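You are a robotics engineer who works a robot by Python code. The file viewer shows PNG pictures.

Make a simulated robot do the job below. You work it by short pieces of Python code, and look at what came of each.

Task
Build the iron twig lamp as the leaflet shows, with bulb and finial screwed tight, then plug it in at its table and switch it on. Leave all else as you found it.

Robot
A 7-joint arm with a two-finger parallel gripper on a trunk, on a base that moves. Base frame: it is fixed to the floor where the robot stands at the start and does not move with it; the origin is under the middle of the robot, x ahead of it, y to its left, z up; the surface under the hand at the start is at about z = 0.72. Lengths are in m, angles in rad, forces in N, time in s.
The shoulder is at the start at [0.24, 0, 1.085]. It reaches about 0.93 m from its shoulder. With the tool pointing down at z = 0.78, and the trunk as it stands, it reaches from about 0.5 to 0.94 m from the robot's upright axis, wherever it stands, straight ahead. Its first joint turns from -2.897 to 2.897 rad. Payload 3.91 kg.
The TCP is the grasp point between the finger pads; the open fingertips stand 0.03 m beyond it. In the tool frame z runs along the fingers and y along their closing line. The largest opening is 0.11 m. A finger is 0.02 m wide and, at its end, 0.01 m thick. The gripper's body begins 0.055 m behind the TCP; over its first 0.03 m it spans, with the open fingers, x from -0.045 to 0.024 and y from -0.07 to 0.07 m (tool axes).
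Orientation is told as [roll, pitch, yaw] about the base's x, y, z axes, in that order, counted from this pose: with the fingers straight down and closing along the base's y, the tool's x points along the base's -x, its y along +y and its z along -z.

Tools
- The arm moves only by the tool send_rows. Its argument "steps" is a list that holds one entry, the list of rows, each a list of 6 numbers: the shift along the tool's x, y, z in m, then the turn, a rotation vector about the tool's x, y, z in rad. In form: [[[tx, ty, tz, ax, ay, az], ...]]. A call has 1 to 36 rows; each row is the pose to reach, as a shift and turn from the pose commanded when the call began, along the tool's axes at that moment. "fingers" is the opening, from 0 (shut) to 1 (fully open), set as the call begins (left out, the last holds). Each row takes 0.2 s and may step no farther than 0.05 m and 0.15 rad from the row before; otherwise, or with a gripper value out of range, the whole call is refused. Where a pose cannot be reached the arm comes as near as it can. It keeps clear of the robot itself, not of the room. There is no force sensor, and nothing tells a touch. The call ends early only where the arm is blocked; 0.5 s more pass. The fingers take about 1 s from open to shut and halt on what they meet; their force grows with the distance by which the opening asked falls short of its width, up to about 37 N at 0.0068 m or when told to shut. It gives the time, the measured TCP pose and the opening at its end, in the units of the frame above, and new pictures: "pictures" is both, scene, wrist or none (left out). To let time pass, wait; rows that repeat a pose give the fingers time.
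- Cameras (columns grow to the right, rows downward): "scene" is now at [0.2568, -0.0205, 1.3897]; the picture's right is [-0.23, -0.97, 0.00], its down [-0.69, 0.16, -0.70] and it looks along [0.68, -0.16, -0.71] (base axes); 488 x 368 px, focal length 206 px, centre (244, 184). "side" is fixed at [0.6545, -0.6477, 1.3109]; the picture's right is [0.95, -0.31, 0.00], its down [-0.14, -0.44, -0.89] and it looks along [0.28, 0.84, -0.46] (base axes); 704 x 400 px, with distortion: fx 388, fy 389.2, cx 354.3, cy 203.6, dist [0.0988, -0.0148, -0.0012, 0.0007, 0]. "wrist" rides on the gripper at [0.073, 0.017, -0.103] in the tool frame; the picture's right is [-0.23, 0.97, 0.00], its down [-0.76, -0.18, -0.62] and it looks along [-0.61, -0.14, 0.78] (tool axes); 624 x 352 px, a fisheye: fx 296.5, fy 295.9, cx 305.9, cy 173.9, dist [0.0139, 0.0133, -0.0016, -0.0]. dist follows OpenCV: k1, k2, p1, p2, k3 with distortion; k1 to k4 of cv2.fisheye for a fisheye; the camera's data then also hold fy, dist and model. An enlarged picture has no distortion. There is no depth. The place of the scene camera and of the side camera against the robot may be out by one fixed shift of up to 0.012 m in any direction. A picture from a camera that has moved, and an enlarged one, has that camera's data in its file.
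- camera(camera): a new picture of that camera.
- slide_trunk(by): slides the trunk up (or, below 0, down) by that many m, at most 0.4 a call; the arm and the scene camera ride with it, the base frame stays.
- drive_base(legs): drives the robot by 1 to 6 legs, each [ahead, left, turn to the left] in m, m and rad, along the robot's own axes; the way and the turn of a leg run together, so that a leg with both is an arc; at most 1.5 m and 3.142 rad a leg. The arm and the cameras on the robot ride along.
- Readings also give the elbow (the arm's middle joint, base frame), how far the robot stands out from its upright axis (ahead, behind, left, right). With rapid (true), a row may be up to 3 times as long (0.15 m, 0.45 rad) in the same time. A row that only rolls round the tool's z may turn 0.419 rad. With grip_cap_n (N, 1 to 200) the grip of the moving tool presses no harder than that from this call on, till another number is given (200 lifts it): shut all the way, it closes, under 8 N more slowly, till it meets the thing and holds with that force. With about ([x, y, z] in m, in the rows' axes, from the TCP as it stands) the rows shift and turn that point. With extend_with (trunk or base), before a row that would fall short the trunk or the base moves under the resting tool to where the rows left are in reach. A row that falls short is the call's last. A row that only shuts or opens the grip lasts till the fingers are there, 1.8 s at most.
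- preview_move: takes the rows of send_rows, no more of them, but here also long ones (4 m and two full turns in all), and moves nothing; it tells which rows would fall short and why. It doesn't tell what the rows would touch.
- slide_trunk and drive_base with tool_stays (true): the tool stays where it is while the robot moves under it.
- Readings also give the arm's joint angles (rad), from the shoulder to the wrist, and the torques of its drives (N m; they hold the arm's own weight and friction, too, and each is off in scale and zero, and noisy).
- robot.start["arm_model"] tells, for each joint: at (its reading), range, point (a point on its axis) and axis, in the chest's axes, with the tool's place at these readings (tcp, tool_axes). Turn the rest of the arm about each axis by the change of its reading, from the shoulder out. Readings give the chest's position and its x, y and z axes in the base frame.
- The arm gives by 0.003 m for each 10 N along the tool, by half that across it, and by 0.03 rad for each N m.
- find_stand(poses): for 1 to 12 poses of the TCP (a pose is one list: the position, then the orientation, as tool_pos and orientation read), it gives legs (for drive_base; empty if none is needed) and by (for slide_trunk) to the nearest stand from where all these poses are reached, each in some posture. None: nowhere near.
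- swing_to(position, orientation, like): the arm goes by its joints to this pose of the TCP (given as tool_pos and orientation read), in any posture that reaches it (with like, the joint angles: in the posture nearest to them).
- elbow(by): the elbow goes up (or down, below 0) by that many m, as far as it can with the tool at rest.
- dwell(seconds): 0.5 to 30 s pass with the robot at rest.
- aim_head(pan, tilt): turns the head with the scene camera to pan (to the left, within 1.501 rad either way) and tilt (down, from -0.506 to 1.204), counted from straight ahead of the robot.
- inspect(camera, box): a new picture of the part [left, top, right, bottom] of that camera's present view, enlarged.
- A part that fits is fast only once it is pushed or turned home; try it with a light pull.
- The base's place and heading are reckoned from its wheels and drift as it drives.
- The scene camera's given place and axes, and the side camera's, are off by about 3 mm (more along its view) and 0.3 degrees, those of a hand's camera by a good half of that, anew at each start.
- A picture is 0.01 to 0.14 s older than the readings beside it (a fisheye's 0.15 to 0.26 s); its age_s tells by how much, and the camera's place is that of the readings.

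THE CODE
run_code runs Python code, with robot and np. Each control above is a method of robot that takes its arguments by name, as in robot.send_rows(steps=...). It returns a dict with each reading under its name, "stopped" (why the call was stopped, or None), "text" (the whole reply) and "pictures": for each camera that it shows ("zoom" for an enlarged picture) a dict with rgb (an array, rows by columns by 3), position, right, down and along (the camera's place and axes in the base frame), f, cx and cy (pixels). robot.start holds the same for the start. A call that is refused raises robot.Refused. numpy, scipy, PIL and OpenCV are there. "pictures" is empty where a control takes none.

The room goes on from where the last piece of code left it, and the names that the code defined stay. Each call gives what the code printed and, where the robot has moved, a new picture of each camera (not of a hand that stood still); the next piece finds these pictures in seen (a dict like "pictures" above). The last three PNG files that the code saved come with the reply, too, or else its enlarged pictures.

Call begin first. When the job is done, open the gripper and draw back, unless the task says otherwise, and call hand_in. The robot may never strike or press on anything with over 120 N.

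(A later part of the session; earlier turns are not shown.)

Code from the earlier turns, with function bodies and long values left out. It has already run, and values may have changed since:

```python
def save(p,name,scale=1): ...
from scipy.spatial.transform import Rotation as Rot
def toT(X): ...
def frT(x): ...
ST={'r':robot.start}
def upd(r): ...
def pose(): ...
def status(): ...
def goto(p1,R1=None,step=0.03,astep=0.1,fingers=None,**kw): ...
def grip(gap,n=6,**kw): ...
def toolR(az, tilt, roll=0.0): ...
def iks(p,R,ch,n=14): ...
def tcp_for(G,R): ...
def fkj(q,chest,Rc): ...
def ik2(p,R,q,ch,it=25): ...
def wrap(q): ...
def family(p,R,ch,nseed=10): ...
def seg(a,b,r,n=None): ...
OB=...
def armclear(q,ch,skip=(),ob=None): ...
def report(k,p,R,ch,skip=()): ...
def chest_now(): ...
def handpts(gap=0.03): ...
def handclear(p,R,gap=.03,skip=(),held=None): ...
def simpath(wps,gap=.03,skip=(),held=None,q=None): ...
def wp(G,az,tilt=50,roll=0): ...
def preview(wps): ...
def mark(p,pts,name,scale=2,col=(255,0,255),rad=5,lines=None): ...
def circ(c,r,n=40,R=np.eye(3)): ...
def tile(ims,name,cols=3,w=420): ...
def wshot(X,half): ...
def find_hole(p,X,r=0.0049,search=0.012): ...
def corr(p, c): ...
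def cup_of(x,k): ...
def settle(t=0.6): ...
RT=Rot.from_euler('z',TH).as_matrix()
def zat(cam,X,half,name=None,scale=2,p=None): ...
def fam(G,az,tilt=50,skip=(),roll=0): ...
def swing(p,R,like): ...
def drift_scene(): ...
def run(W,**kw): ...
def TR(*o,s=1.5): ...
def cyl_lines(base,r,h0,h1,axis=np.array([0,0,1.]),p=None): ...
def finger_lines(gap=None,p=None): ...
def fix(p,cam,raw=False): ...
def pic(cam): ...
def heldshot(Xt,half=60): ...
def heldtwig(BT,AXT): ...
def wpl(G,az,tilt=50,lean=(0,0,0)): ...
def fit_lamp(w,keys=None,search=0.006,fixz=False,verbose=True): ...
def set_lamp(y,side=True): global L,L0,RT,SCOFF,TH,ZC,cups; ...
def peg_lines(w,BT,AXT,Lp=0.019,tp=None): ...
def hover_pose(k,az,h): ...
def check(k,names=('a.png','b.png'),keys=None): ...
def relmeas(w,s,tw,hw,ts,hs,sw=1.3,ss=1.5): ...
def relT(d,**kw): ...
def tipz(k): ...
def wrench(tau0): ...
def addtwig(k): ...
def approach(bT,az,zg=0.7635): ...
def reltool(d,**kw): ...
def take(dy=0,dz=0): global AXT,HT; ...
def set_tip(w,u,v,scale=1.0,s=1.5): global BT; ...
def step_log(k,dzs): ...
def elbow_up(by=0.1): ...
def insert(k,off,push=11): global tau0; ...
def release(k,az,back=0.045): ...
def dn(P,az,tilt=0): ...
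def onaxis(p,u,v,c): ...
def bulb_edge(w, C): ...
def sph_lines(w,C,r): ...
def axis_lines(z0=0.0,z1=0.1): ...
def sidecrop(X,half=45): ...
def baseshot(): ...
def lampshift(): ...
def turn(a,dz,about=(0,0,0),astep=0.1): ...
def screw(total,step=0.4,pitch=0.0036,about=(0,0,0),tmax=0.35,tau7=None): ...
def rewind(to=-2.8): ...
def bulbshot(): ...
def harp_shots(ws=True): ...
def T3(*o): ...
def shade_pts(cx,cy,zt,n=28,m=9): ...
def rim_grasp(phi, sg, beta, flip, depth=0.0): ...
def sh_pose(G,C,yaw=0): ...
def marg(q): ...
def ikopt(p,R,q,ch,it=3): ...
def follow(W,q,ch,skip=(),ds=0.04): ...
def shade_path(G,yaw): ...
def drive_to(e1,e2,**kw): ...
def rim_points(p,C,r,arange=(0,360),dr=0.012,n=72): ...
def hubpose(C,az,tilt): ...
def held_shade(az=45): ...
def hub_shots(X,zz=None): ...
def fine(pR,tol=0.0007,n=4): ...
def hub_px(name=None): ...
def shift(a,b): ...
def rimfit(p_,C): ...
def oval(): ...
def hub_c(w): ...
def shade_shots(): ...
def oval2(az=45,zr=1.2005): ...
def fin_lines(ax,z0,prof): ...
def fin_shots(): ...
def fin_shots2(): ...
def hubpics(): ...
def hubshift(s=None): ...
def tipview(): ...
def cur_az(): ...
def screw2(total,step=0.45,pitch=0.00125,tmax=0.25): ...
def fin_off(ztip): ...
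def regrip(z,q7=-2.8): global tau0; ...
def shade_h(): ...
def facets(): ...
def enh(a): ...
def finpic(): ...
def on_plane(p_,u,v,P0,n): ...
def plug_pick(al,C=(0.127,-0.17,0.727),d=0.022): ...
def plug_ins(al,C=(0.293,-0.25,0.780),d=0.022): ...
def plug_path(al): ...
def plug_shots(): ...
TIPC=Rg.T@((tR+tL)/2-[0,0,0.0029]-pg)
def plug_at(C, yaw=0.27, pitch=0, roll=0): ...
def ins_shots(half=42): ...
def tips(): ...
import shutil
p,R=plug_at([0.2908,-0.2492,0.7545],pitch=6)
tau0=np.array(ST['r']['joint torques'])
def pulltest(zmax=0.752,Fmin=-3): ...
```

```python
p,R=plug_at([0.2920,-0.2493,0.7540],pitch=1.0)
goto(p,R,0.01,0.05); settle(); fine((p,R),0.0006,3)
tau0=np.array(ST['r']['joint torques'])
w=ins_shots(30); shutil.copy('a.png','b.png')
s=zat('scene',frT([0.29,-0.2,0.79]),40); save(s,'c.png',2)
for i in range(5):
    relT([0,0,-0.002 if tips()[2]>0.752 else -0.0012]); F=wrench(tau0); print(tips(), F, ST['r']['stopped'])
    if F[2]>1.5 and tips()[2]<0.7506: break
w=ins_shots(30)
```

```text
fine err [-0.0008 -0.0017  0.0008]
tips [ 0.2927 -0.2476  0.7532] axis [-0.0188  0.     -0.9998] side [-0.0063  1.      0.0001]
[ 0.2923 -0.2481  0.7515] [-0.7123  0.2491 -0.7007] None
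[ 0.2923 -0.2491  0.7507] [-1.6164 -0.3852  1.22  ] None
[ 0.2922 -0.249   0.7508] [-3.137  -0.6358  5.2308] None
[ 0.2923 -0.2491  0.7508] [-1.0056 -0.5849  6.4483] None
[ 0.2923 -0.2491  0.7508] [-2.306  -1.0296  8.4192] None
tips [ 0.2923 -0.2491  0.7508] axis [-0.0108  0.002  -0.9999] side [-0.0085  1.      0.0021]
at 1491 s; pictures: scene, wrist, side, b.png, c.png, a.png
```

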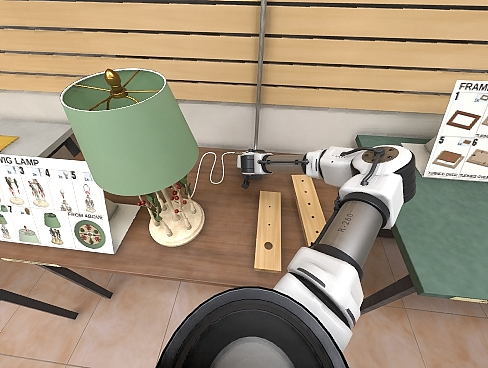

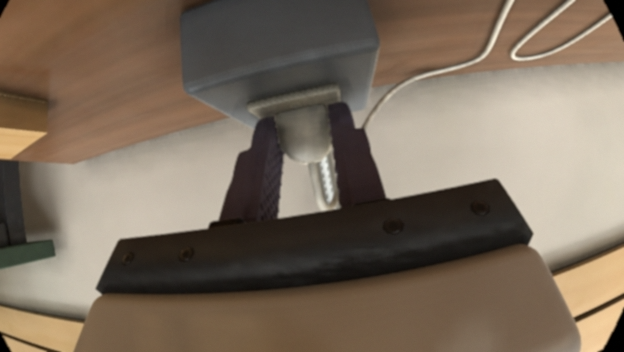

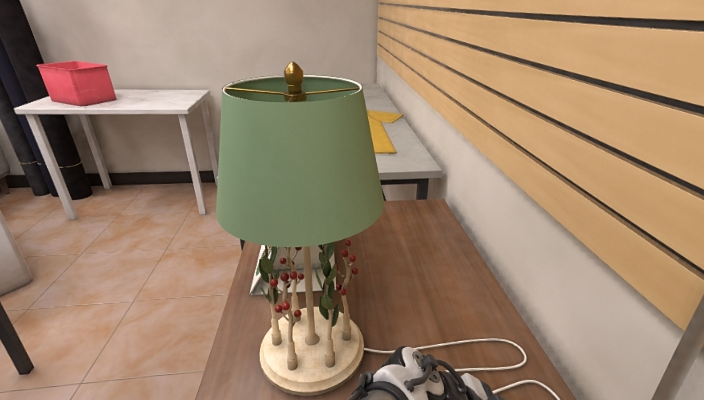

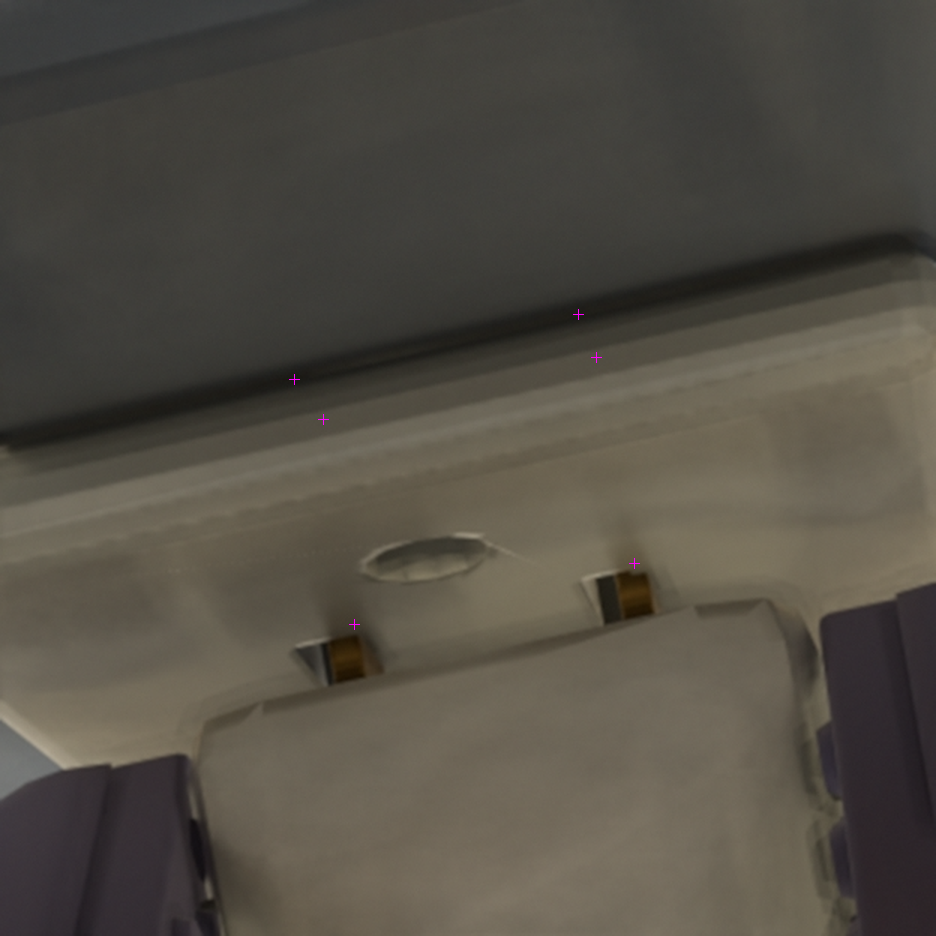

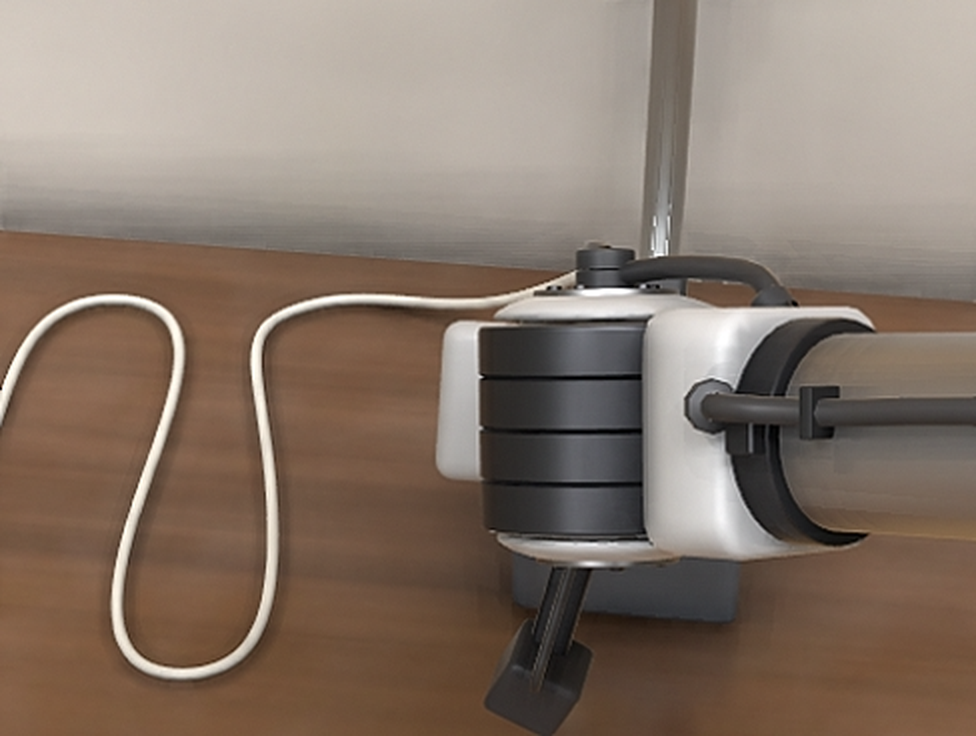

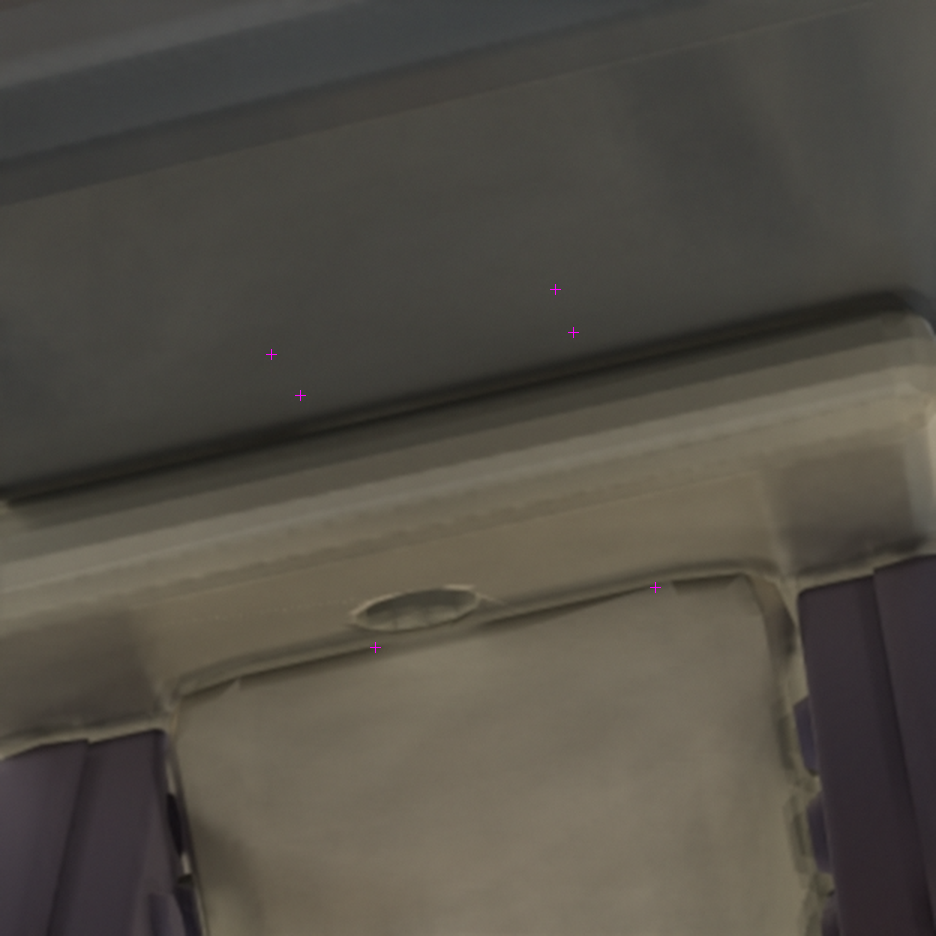

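```python
r=grip(0.0297,5); settle(); print(tips(), wrench(tau0), ST['r']['finger_gap'])
w=ins_shots(30)
p,R=pose()
w2=zat('wrist',p+R@TIPC+np.array([0,0,0.03]),70); save(w2,'b.png',1.4)
```

```text
[ 0.2911 -0.248   0.751 ] [-3.6751 -1.3291  8.0552] 0.0294
tips [ 0.2911 -0.248   0.751 ] axis [-0.0168  0.0039 -0.9999] side [-0.0088  1.      0.0041]
at 1493 s; pictures: scene, wrist, side, a.png, b.png
```

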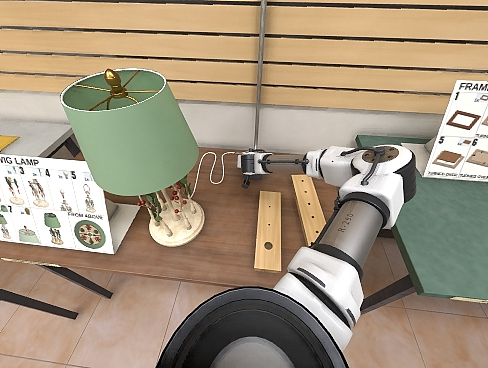

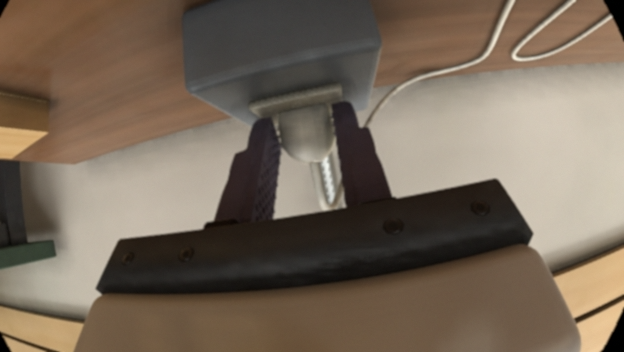

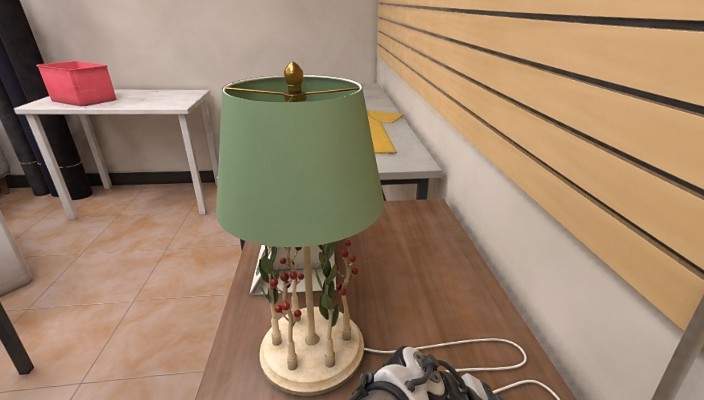

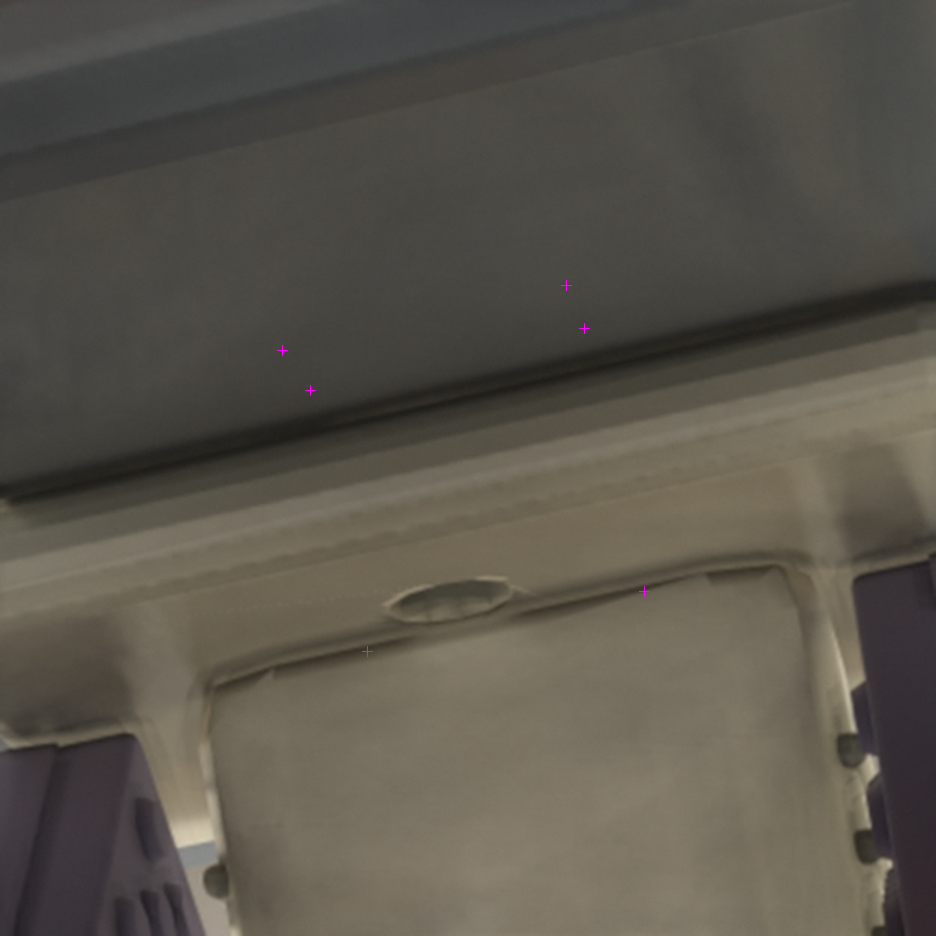

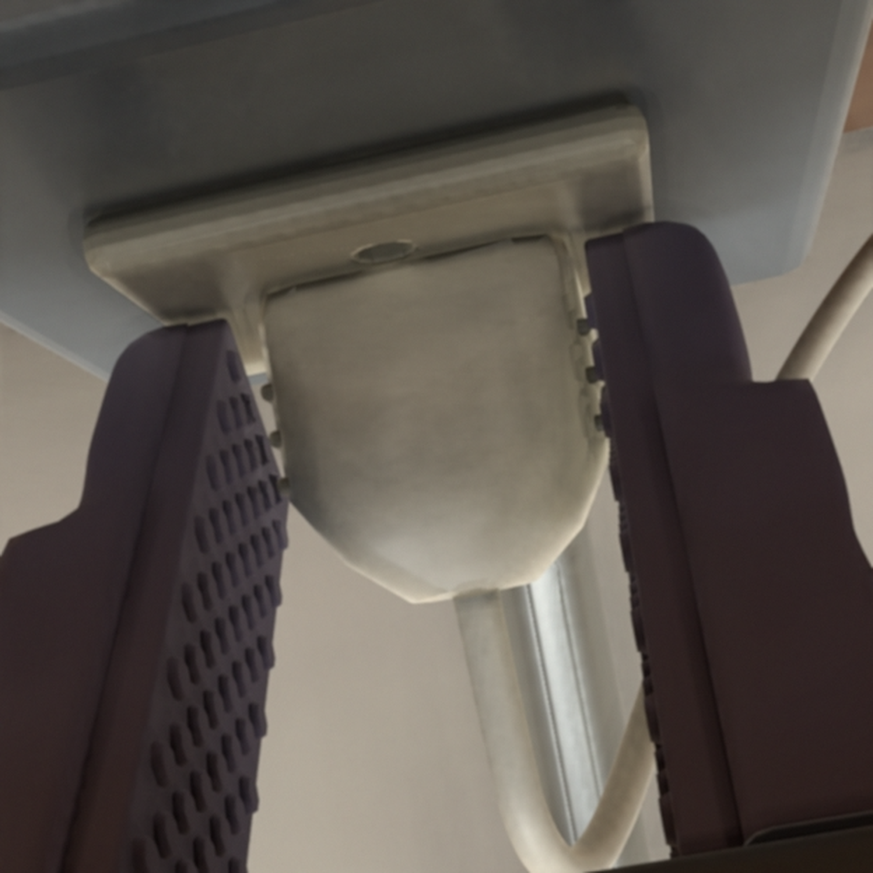

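```python
relT([0,0,0.004]); print(tips(), wrench(tau0))
r=grip(0.035,4); settle()
relT([0,0.0005,0.0075],step=0.004); print(tips(), wrench(tau0), ST['r']['finger_gap'])
def plugshot(name='b.png'):
    w2=zat('wrist',frT([0.290,-0.2492,0.779]),62); save(w2,name,1.5); return w2
w2=plugshot()
```

```text
[ 0.291  -0.2481  0.7511] [-3.2478 -0.2341  1.4909]
[ 0.2918 -0.2489  0.7567] [-3.0628 -0.8154  1.932 ] 0.0349
at 1497 s; pictures: scene, wrist, side, b.png
```

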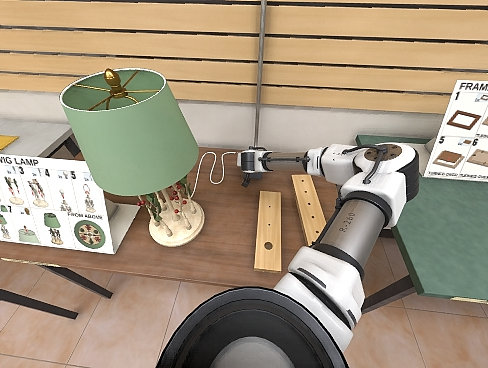

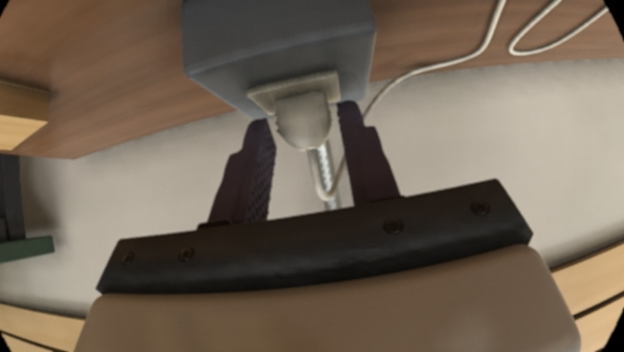

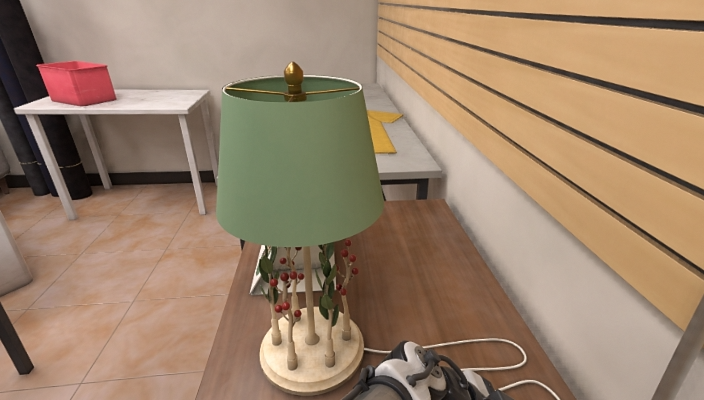

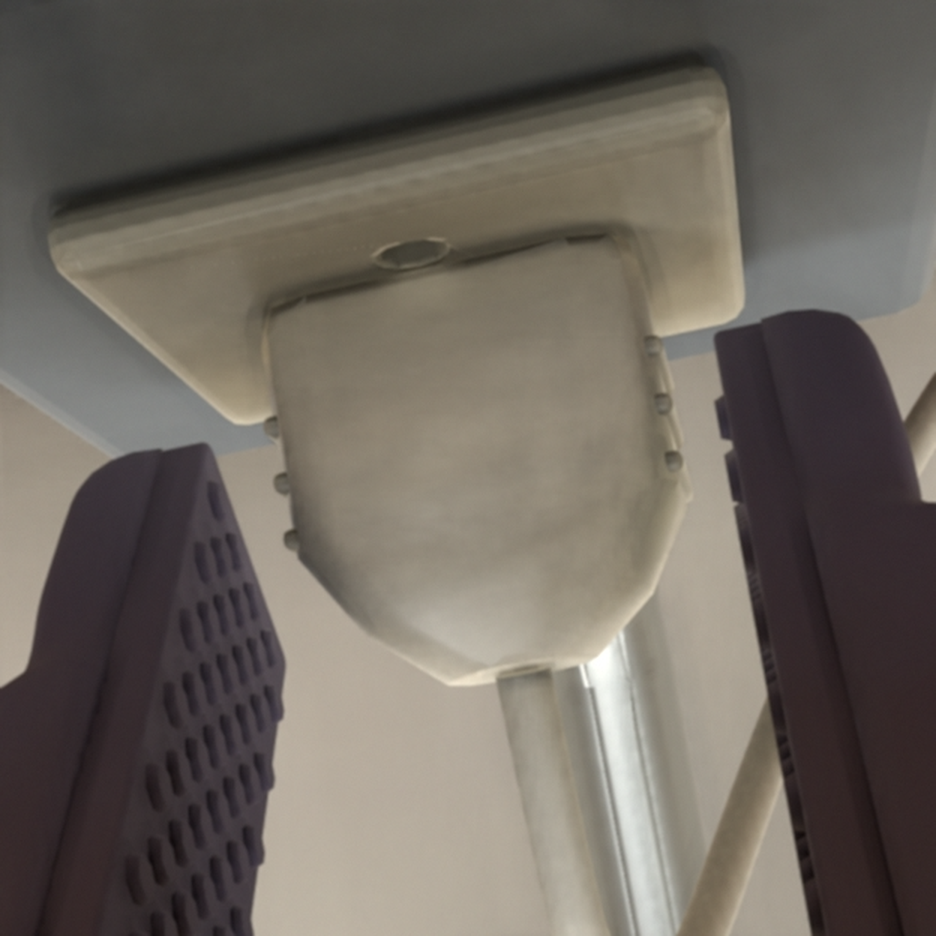

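```python
relT([0.004,0,-0.0015]); print(tips())
w2=plugshot('a.png')
r=grip(0.0,8,grip_cap_n=6); settle(); print(ST['r']['finger_gap'])
r=grip(0.0,4,grip_cap_n=200); settle(); print(ST['r']['finger_gap'],tips())
tau0=np.array(ST['r']['joint torques'])
w2=plugshot('b.png')
z0=tips()[2]
for i in range(9):
    relT([-0.0001,0,-0.002]); F=wrench(tau0); print(tips(), F, ST['r']['stopped'])
    if F[2]>20 or tips()[2]<z0-0.003: break
w2=plugshot('c.png')
```

```text
[ 0.2972 -0.2486  0.7548]
0.0261
0.0255 [ 0.2972 -0.2486  0.7548]
[ 0.2975 -0.2487  0.7549] [2.0102 0.4041 2.4861] None
[ 0.298  -0.25    0.7562] [ 2.4389 -1.3456  6.5453] None
[ 0.298  -0.25    0.7562] [ 4.5536 -1.0792  9.8303] None
[ 0.2979 -0.25    0.7562] [ 0.4171 -4.5917 14.1454] None
[ 0.298  -0.2502  0.7563] [ 1.3957 -4.0564 15.8314] None
[ 0.2981 -0.25    0.7563] [ 2.3372 -3.9979 19.3464] None
[ 0.2983 -0.25    0.7563] [ 4.1489 -1.7934 21.2546] None
at 1510 s; pictures: scene, wrist, side, a.png, b.png, c.png
```

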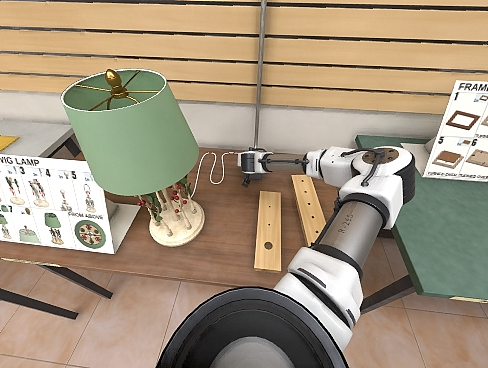

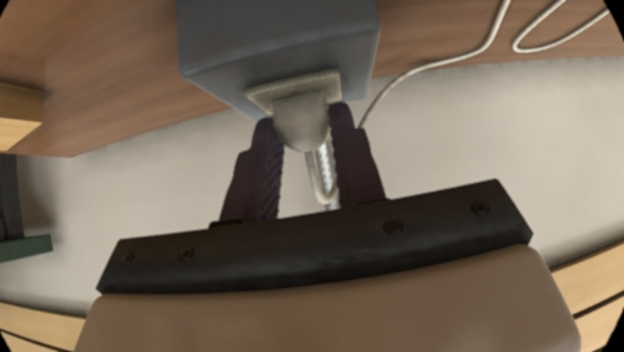

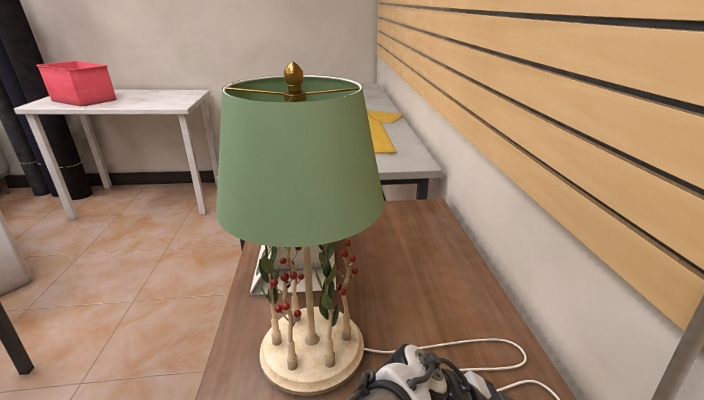

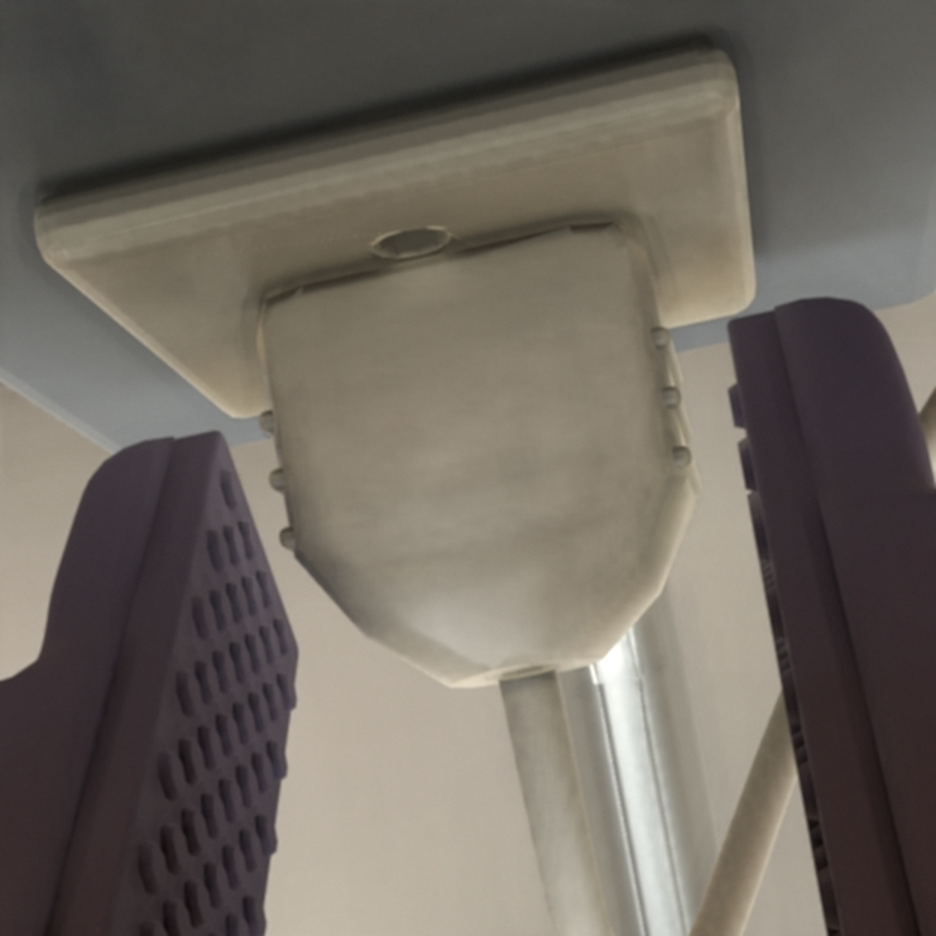

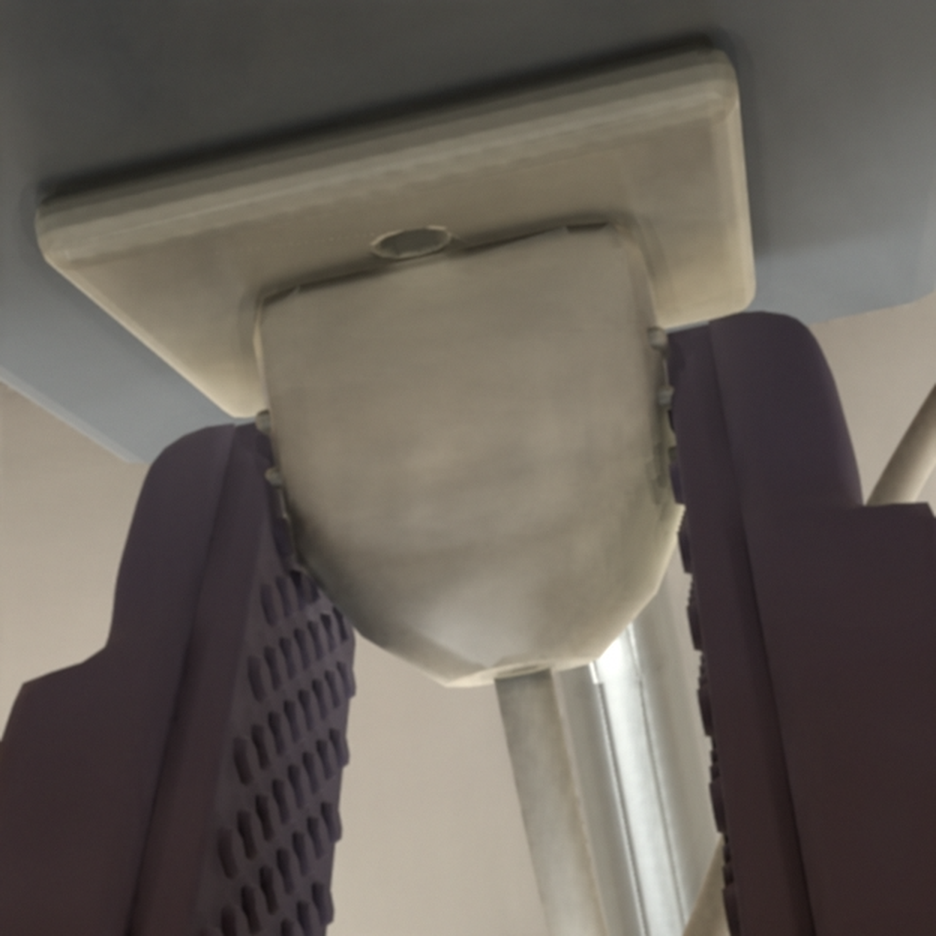

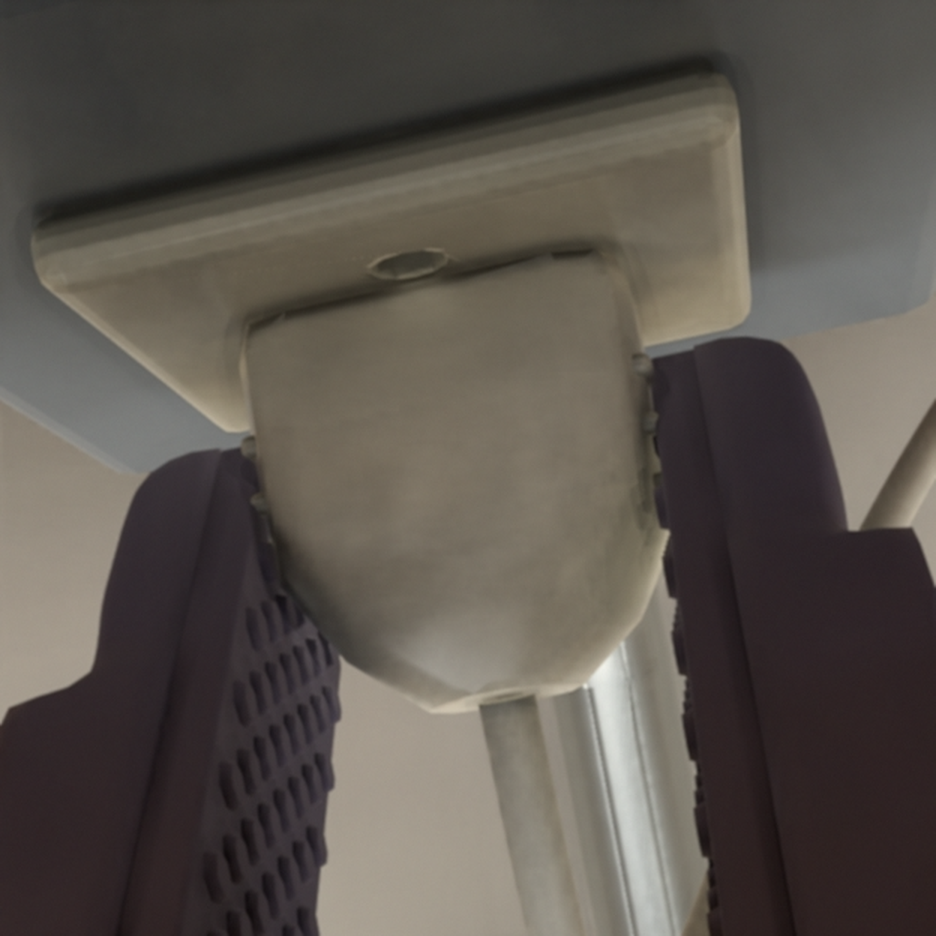

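```python
pulltest(0.7578,-3)
w2=plugshot('c.png')
```

```text
[ 0.2982 -0.2499  0.7563] [ 3.3604 -1.6633 15.5001] None
[ 0.2981 -0.2501  0.7562] [ 3.823  -1.6281 12.0011] None
[ 0.2982 -0.2501  0.7562] [ 2.7009 -1.4789  7.1277] None
[ 0.298  -0.2501  0.7562] [ 4.2541 -1.4363  3.1838] None
[ 0.298  -0.2501  0.7561] [ 3.7468 -1.1009  1.6049] None
[ 0.298  -0.2501  0.7561] [ 4.1347 -1.2974 -0.4218] None
[ 0.2979 -0.25    0.7561] [ 4.9    -1.3933 -2.8082] None
[ 0.2979 -0.25    0.7561] [ 7.5574 -1.803  -4.0251] None
at 1518 s; pictures: scene, wrist, side, c.png
```

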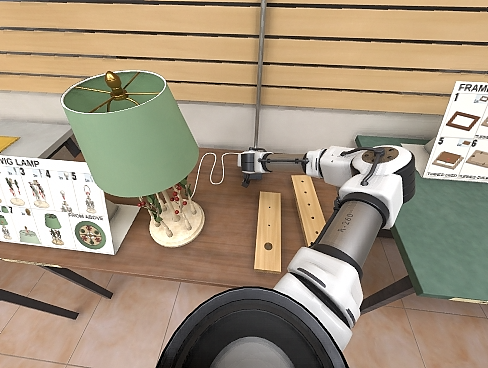

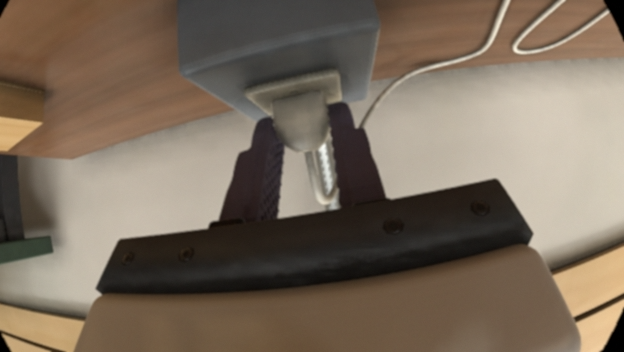

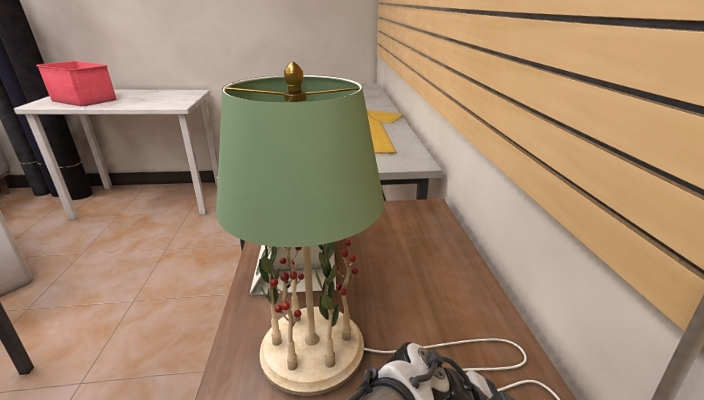

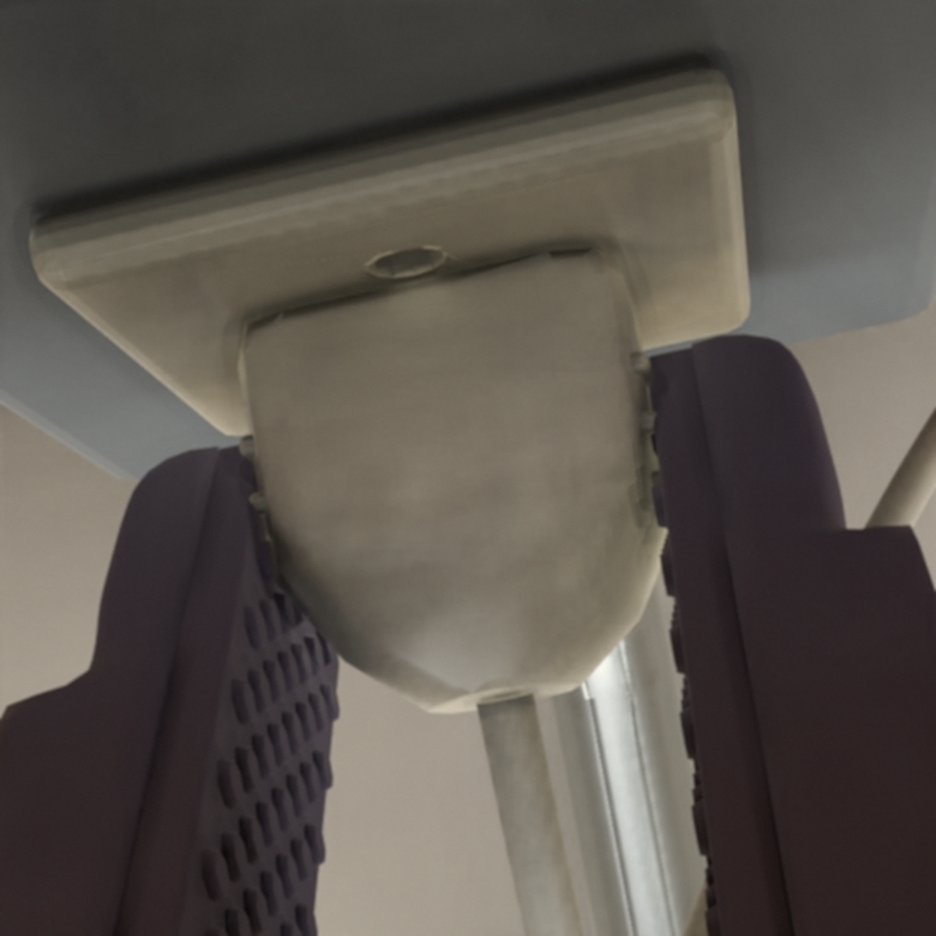

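```python
relT([0,0,-0.003]); print(tips(), wrench(tau0))
r=grip(0.038,5); settle(); print(ST['r']['finger_gap'],tips())
reltool([0,0,-0.03]); settle(); w2=plugshot('a.png')
reltool([0,0,-0.05]); settle(); status()
w=zat('wrist',frT([0.29,-0.235,0.79]),70); save(w,'b.png',1.4)
```

```text
[ 0.2979 -0.25    0.7561] [ 6.2379 -2.8851 -1.259 ]
0.038 [ 0.2945 -0.2473  0.7556]
t 1525.9 T [ 0.212  -0.2472  0.8511] z_tool(T) [ 0.7591  0.0027 -0.6509] x_tool(T) [-0.6509 -0.0049 -0.7591] gap 0.038 
 q [0.819, 1.792, -2.016, 2.002, 0.578, -0.939, 1.714] tau [-0.19, 15.54, 8.23, -1.26, -0.73, -0.04, 0.04] elbowT [-0.1096 -0.52    1.1524] chest z 1.0886
at 1526 s; pictures: scene, wrist, side, a.png, b.png
```

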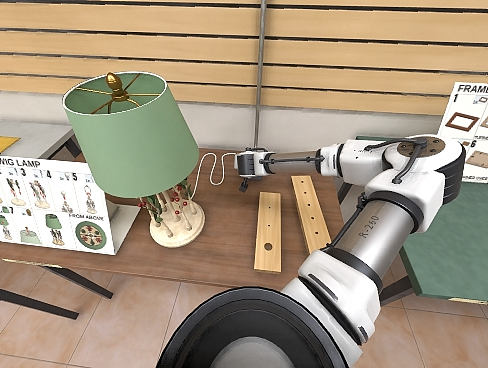

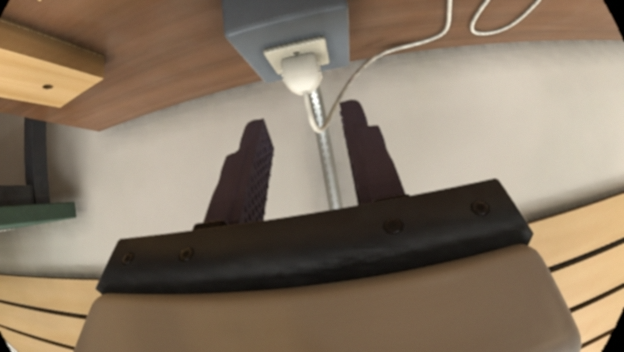

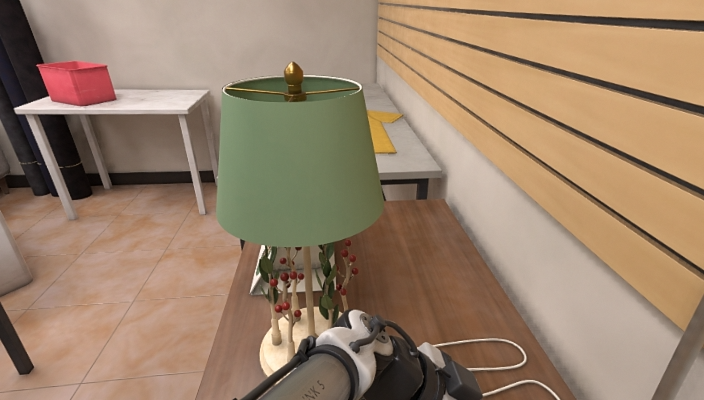

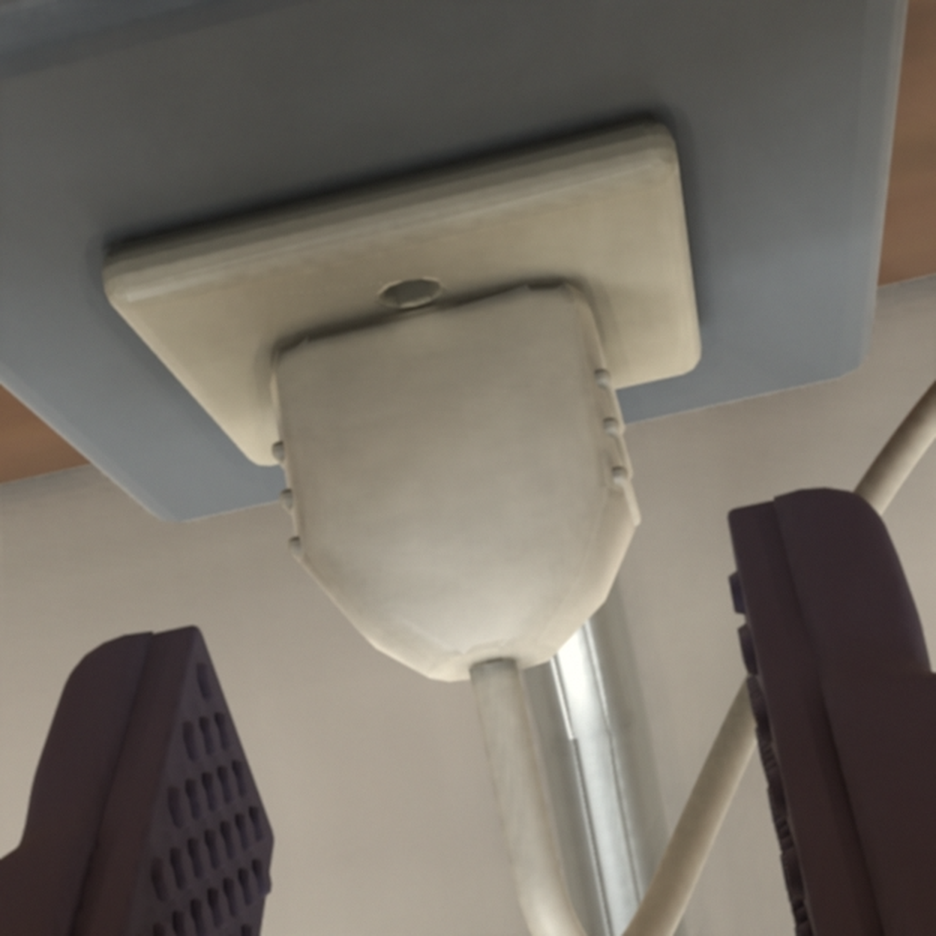

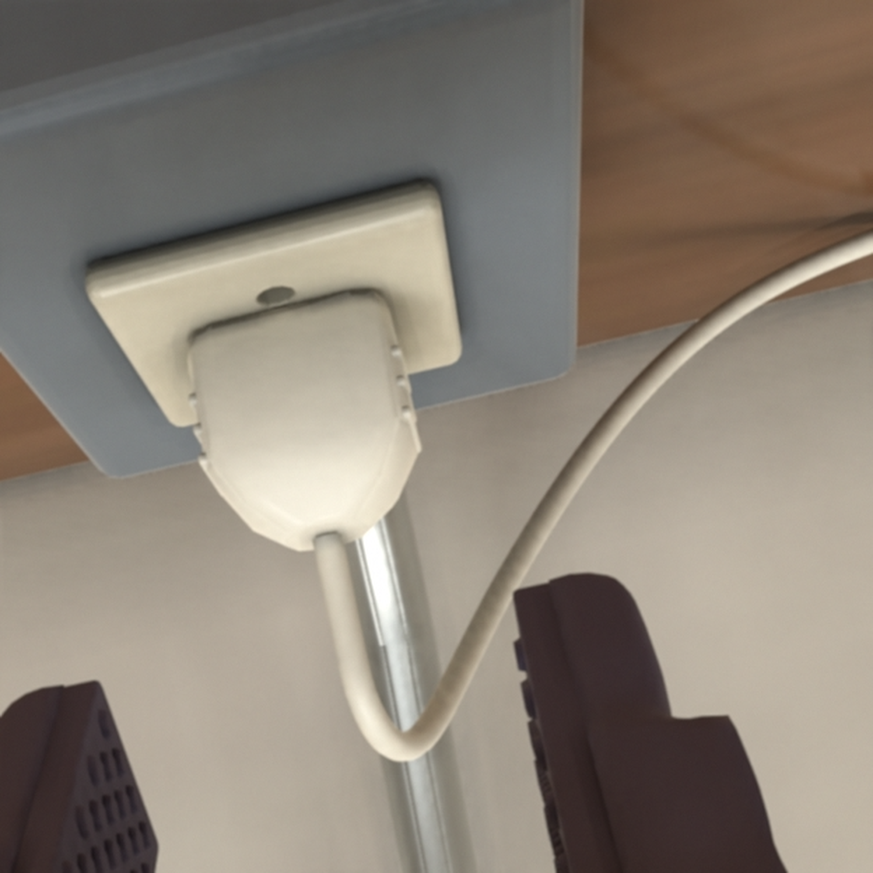

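```python
for k,v in OB.items(): print(k, np.shape(v), np.round(np.min(v,0),3), np.round(np.max(v,0),3))
print([ (j['range']) for j in robot.start['arm_model']['joints']] if 'joints' in robot.start['arm_model'] else robot.start['arm_model'])
```

```text
stem (18, 4) [0.    0.    0.74  0.008] [0.    0.    0.98  0.008]
sock (20, 4) [-0.045 -0.04   0.995  0.012] [0.    0.04  1.103 0.031]
leaflet (645, 4) [-0.137  0.165  0.72   0.005] [0.1   0.585 0.993 0.005]
shade (288, 4) [-0.124 -0.124  1.033  0.002] [0.124 0.124 1.203 0.002]
fin (2, 4) [0.    0.    1.205 0.009] [0.    0.    1.219 0.013]
green (184, 4) [-0.19 -0.81  0.83  0.01] [ 0.48 -0.69  0.83  0.01]
conduit (58, 4) [ 0.42  -0.253  0.75   0.012] [ 0.44  -0.253  1.6    0.012]
outlet (12, 4) [ 0.262 -0.278  0.745  0.02 ] [ 0.333 -0.222  0.745  0.02 ]
LBL (13, 4) [0.032 0.055 0.767 0.007] [0.032 0.055 0.942 0.024]
LBR (13, 4) [ 0.032 -0.055  0.767  0.007] [ 0.032 -0.055  0.942  0.024]
LF (13, 4) [-0.064 -0.     0.767  0.007] [-0.064 -0.     0.942  0.024]
LFL (13, 4) [-0.032  0.055  0.767  0.007] [-0.032  0.055  0.942  0.024]
LFR (13, 4) [-0.032 -0.055  0.767  0.007] [-0.032 -0.055  0.942  0.024]
LB (13, 4) [0.064 0.    0.767 0.007] [0.064 0.    0.942 0.024]
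harp (62, 4) [ 0.    -0.054  1.01   0.003] [0.    0.054 1.203 0.015]
shadetop (80, 4) [-0.08  -0.08   1.198  0.003] [0.08  0.08  1.198 0.003]
{'at': [-1.38195, 1.97257, 0.97529, 2.13785, 0.89832, 1.79786, 2.18096], 'range': [[-2.86234, 2.86234], [-1.15192, 2.16421], [-2.56563, 2.56563], [0.03491, 2.56563], [-2.86234, 2.86234], [-2.00713, 2.00713], [-3.00197, 3.00197]], 'point': [[0.1, 0.0, 0.1], [0.1, 0.0, 0.0], [0.1187, 0.0976, 0.0422], [0.1894, 0.3123, 0.159], [0.2735, 0.2402, 0.2064], [0.4102, 0.0448, 0.2616], [0.4102, 0.0448, 0.1916]], 'axis': [[0.0, 0.0, -1.0], [0.9822, -0.1878, 0.0], [0.1728, 0.904, 0.3911], [0.6118, 0.2127, -0.7619], [0.5583, -0.7985, 0.2254], [0.8195, 0.5731, 0.0004], [0.0005, -0.0001, -1.0]], 'slides': [False, False, False, False, False, False, False], 'tcp': [0.4103, 0.0448, 0.0566], 'tool_axes': [[-1.0, -0.0002, -0.0005], [-0.0002, 1.0, -0.0001], [0.0005, -0.0001, -1.0]]}
at 1526 s; pictures: none, as the robot has not moved
```

```python
print('start at',toT([0,0,0]))
def boxpts(x0,x1,y0,y1,z0,z1,d=0.004):
    g=lambda a,b: np.linspace(a,b,max(2,int(np.ceil((b-a)/d))+1))
    X,Y,Z=np.meshgrid(g(x0,x1),g(y0,y1),g(z0,z1),indexing='ij'); P=np.c_[X.ravel(),Y.ravel(),Z.ravel()]
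    m=np.isclose(P[:,0],x0)|np.isclose(P[:,0],x1)|np.isclose(P[:,1],y0)|np.isclose(P[:,1],y1)|np.isclose(P[:,2],z0)|np.isclose(P[:,2],z1)
    return P[m]
def hand2(gap):
    h=gap/2; L=[]
    for s in (1,-1):
        for (t,z0,z1,w) in ((.010,.012,.03,.01),(.019,-.02,.012,.011),(.026,-.055,-.02,.014)):
            a,b=sorted((s*h,s*(h+t))); L.append(boxpts(-w,w,a,b,z0,z1,.003))
    L.append(boxpts(-.045,.024,-.07,.07,-.085,-.055)); L.append(boxpts(-.05,.045,-.07,.07,-.14,-.085,.008))
    L.append(boxpts(.05,.11,-.012,.046,-.14,-.08,.006))
    return np.vstack(L)
def shade_d(P):
    r=np.hypot(P[:,0],P[:,1]); a=np.array([.125,1.033]); b=np.array([.09,1.203]); Q=np.c_[r,P[:,2]]
    t=np.clip((Q-a)@(b-a)/((b-a)@(b-a)),0,1); return np.linalg.norm(Q-a-t[:,None]*(b-a),axis=1)
def twig_d(P):
    o=np.vstack([OB[k] for k in ('LF','LFL','LFR')]); return (np.linalg.norm(P[:,None]-o[None,:,:3],axis=2)-o[None,:,3]).min(1)
KN=np.array([-0.046,0,1.013]); KAX=np.array([1.,0,0])
def knob_pose(al,phi,ov=0.007,roll=0,back=0,az=0):
    # al: upward lean; phi: turn about the knob's axis (clockwise seen from the robot); ov: overlap of the finger ends on the knob
    R=toolR(az,90+al,roll); Rk=Rot.from_rotvec(RT@KAX*np.radians(phi)).as_matrix(); R=Rk@R
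    tip=frT(KN+KAX*ov); return tip-R[:,2]*(0.03+back),R
H2=hand2(0.022)
for roll in (0,180,90):
  for al in (0,10,15,20,25,30):
    s=''
    for phi in (-75,-60,-45,-30,-15,0,15,30,45,60,75):
        p,R=knob_pose(al,phi,roll=roll); P=toT(H2@R.T+p)
        s+=' %3.0f/%2.0f'%(shade_d(P).min()*1e3,twig_d(P).min()*1e3)
    print(roll,al,s)
```

```text
start at [-0.7491 -0.0715  0.    ]
0 0    0/15   0/16   0/20   0/27   0/34   0/37   0/34   0/27   0/20   0/16   0/15
0 10    0/15   0/11   0/14   2/21   4/27   4/31   4/27   2/21   0/14   0/11   0/15
0 15    0/14   0/ 9   1/10   5/16   7/23   7/26   7/23   5/16   1/10   0/ 9   0/14
0 20    0/14   0/ 7   4/ 6   8/12  10/17  11/17  10/18   8/12   4/ 6   0/ 7   0/14
0 25    0/13   0/ 5   7/ 2  11/ 7  15/ 4  18/ 5  15/14  11/ 7   7/ 2   0/ 5   0/13
0 30    0/13   2/ 3   9/-2  15/ 3  20/-8  26/-9  20/ 7  15/ 3   9/-2   2/ 3   0/13
180 0    0/15   0/16   0/20   0/27   0/34   0/37   0/34   0/27   0/20   0/16   0/15
180 10    0/15   0/11   0/14   2/21   6/27  11/28   6/27   2/21   0/14   0/11   0/15
180 15    0/14   0/ 9   1/10   6/16  12/22  19/22  12/22   6/16   1/10   0/ 9   0/14
180 20    0/14   0/ 7   4/ 6   9/12  18/16  27/16  18/16   9/12   4/ 6   0/ 7   0/14
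180 25    0/13   0/ 5   7/ 2  13/ 7  24/ 9  34/10  24/ 9  13/ 7   7/ 2   0/ 5   0/13
180 30    0/13   2/ 3   9/-2  17/ 2  30/ 2  42/ 2  30/ 2  17/ 2   9/-2   2/ 3   0/13
90 0    0/34   0/27   0/20   0/16   0/15   0/17   0/15   0/16   0/20   0/27   0/34
90 10    0/34   0/27   0/17   0/ 9   0/ 6   0/ 8   0/ 6   0/ 9   0/17   0/27   0/34
90 15    0/34   0/26   0/15   0/ 5   2/ 1   4/ 2   2/ 1   0/ 5   0/15   0/26   0/34
90 20    0/34   2/26   4/14   6/ 1   8/-4  11/-3   8/-4   6/ 1   4/14   4/26   1/34
90 25    0/33   3/25   7/13  11/-1  14/-9  16/-7  14/-9  11/-1   9/13   6/25   2/33
90 30    0/30   3/22   9/12  15/-2  19/-13  21/-12  19/-13  16/-5  13/12   9/22   3/30
at 1526 s; pictures: none, as the robot has not moved
```

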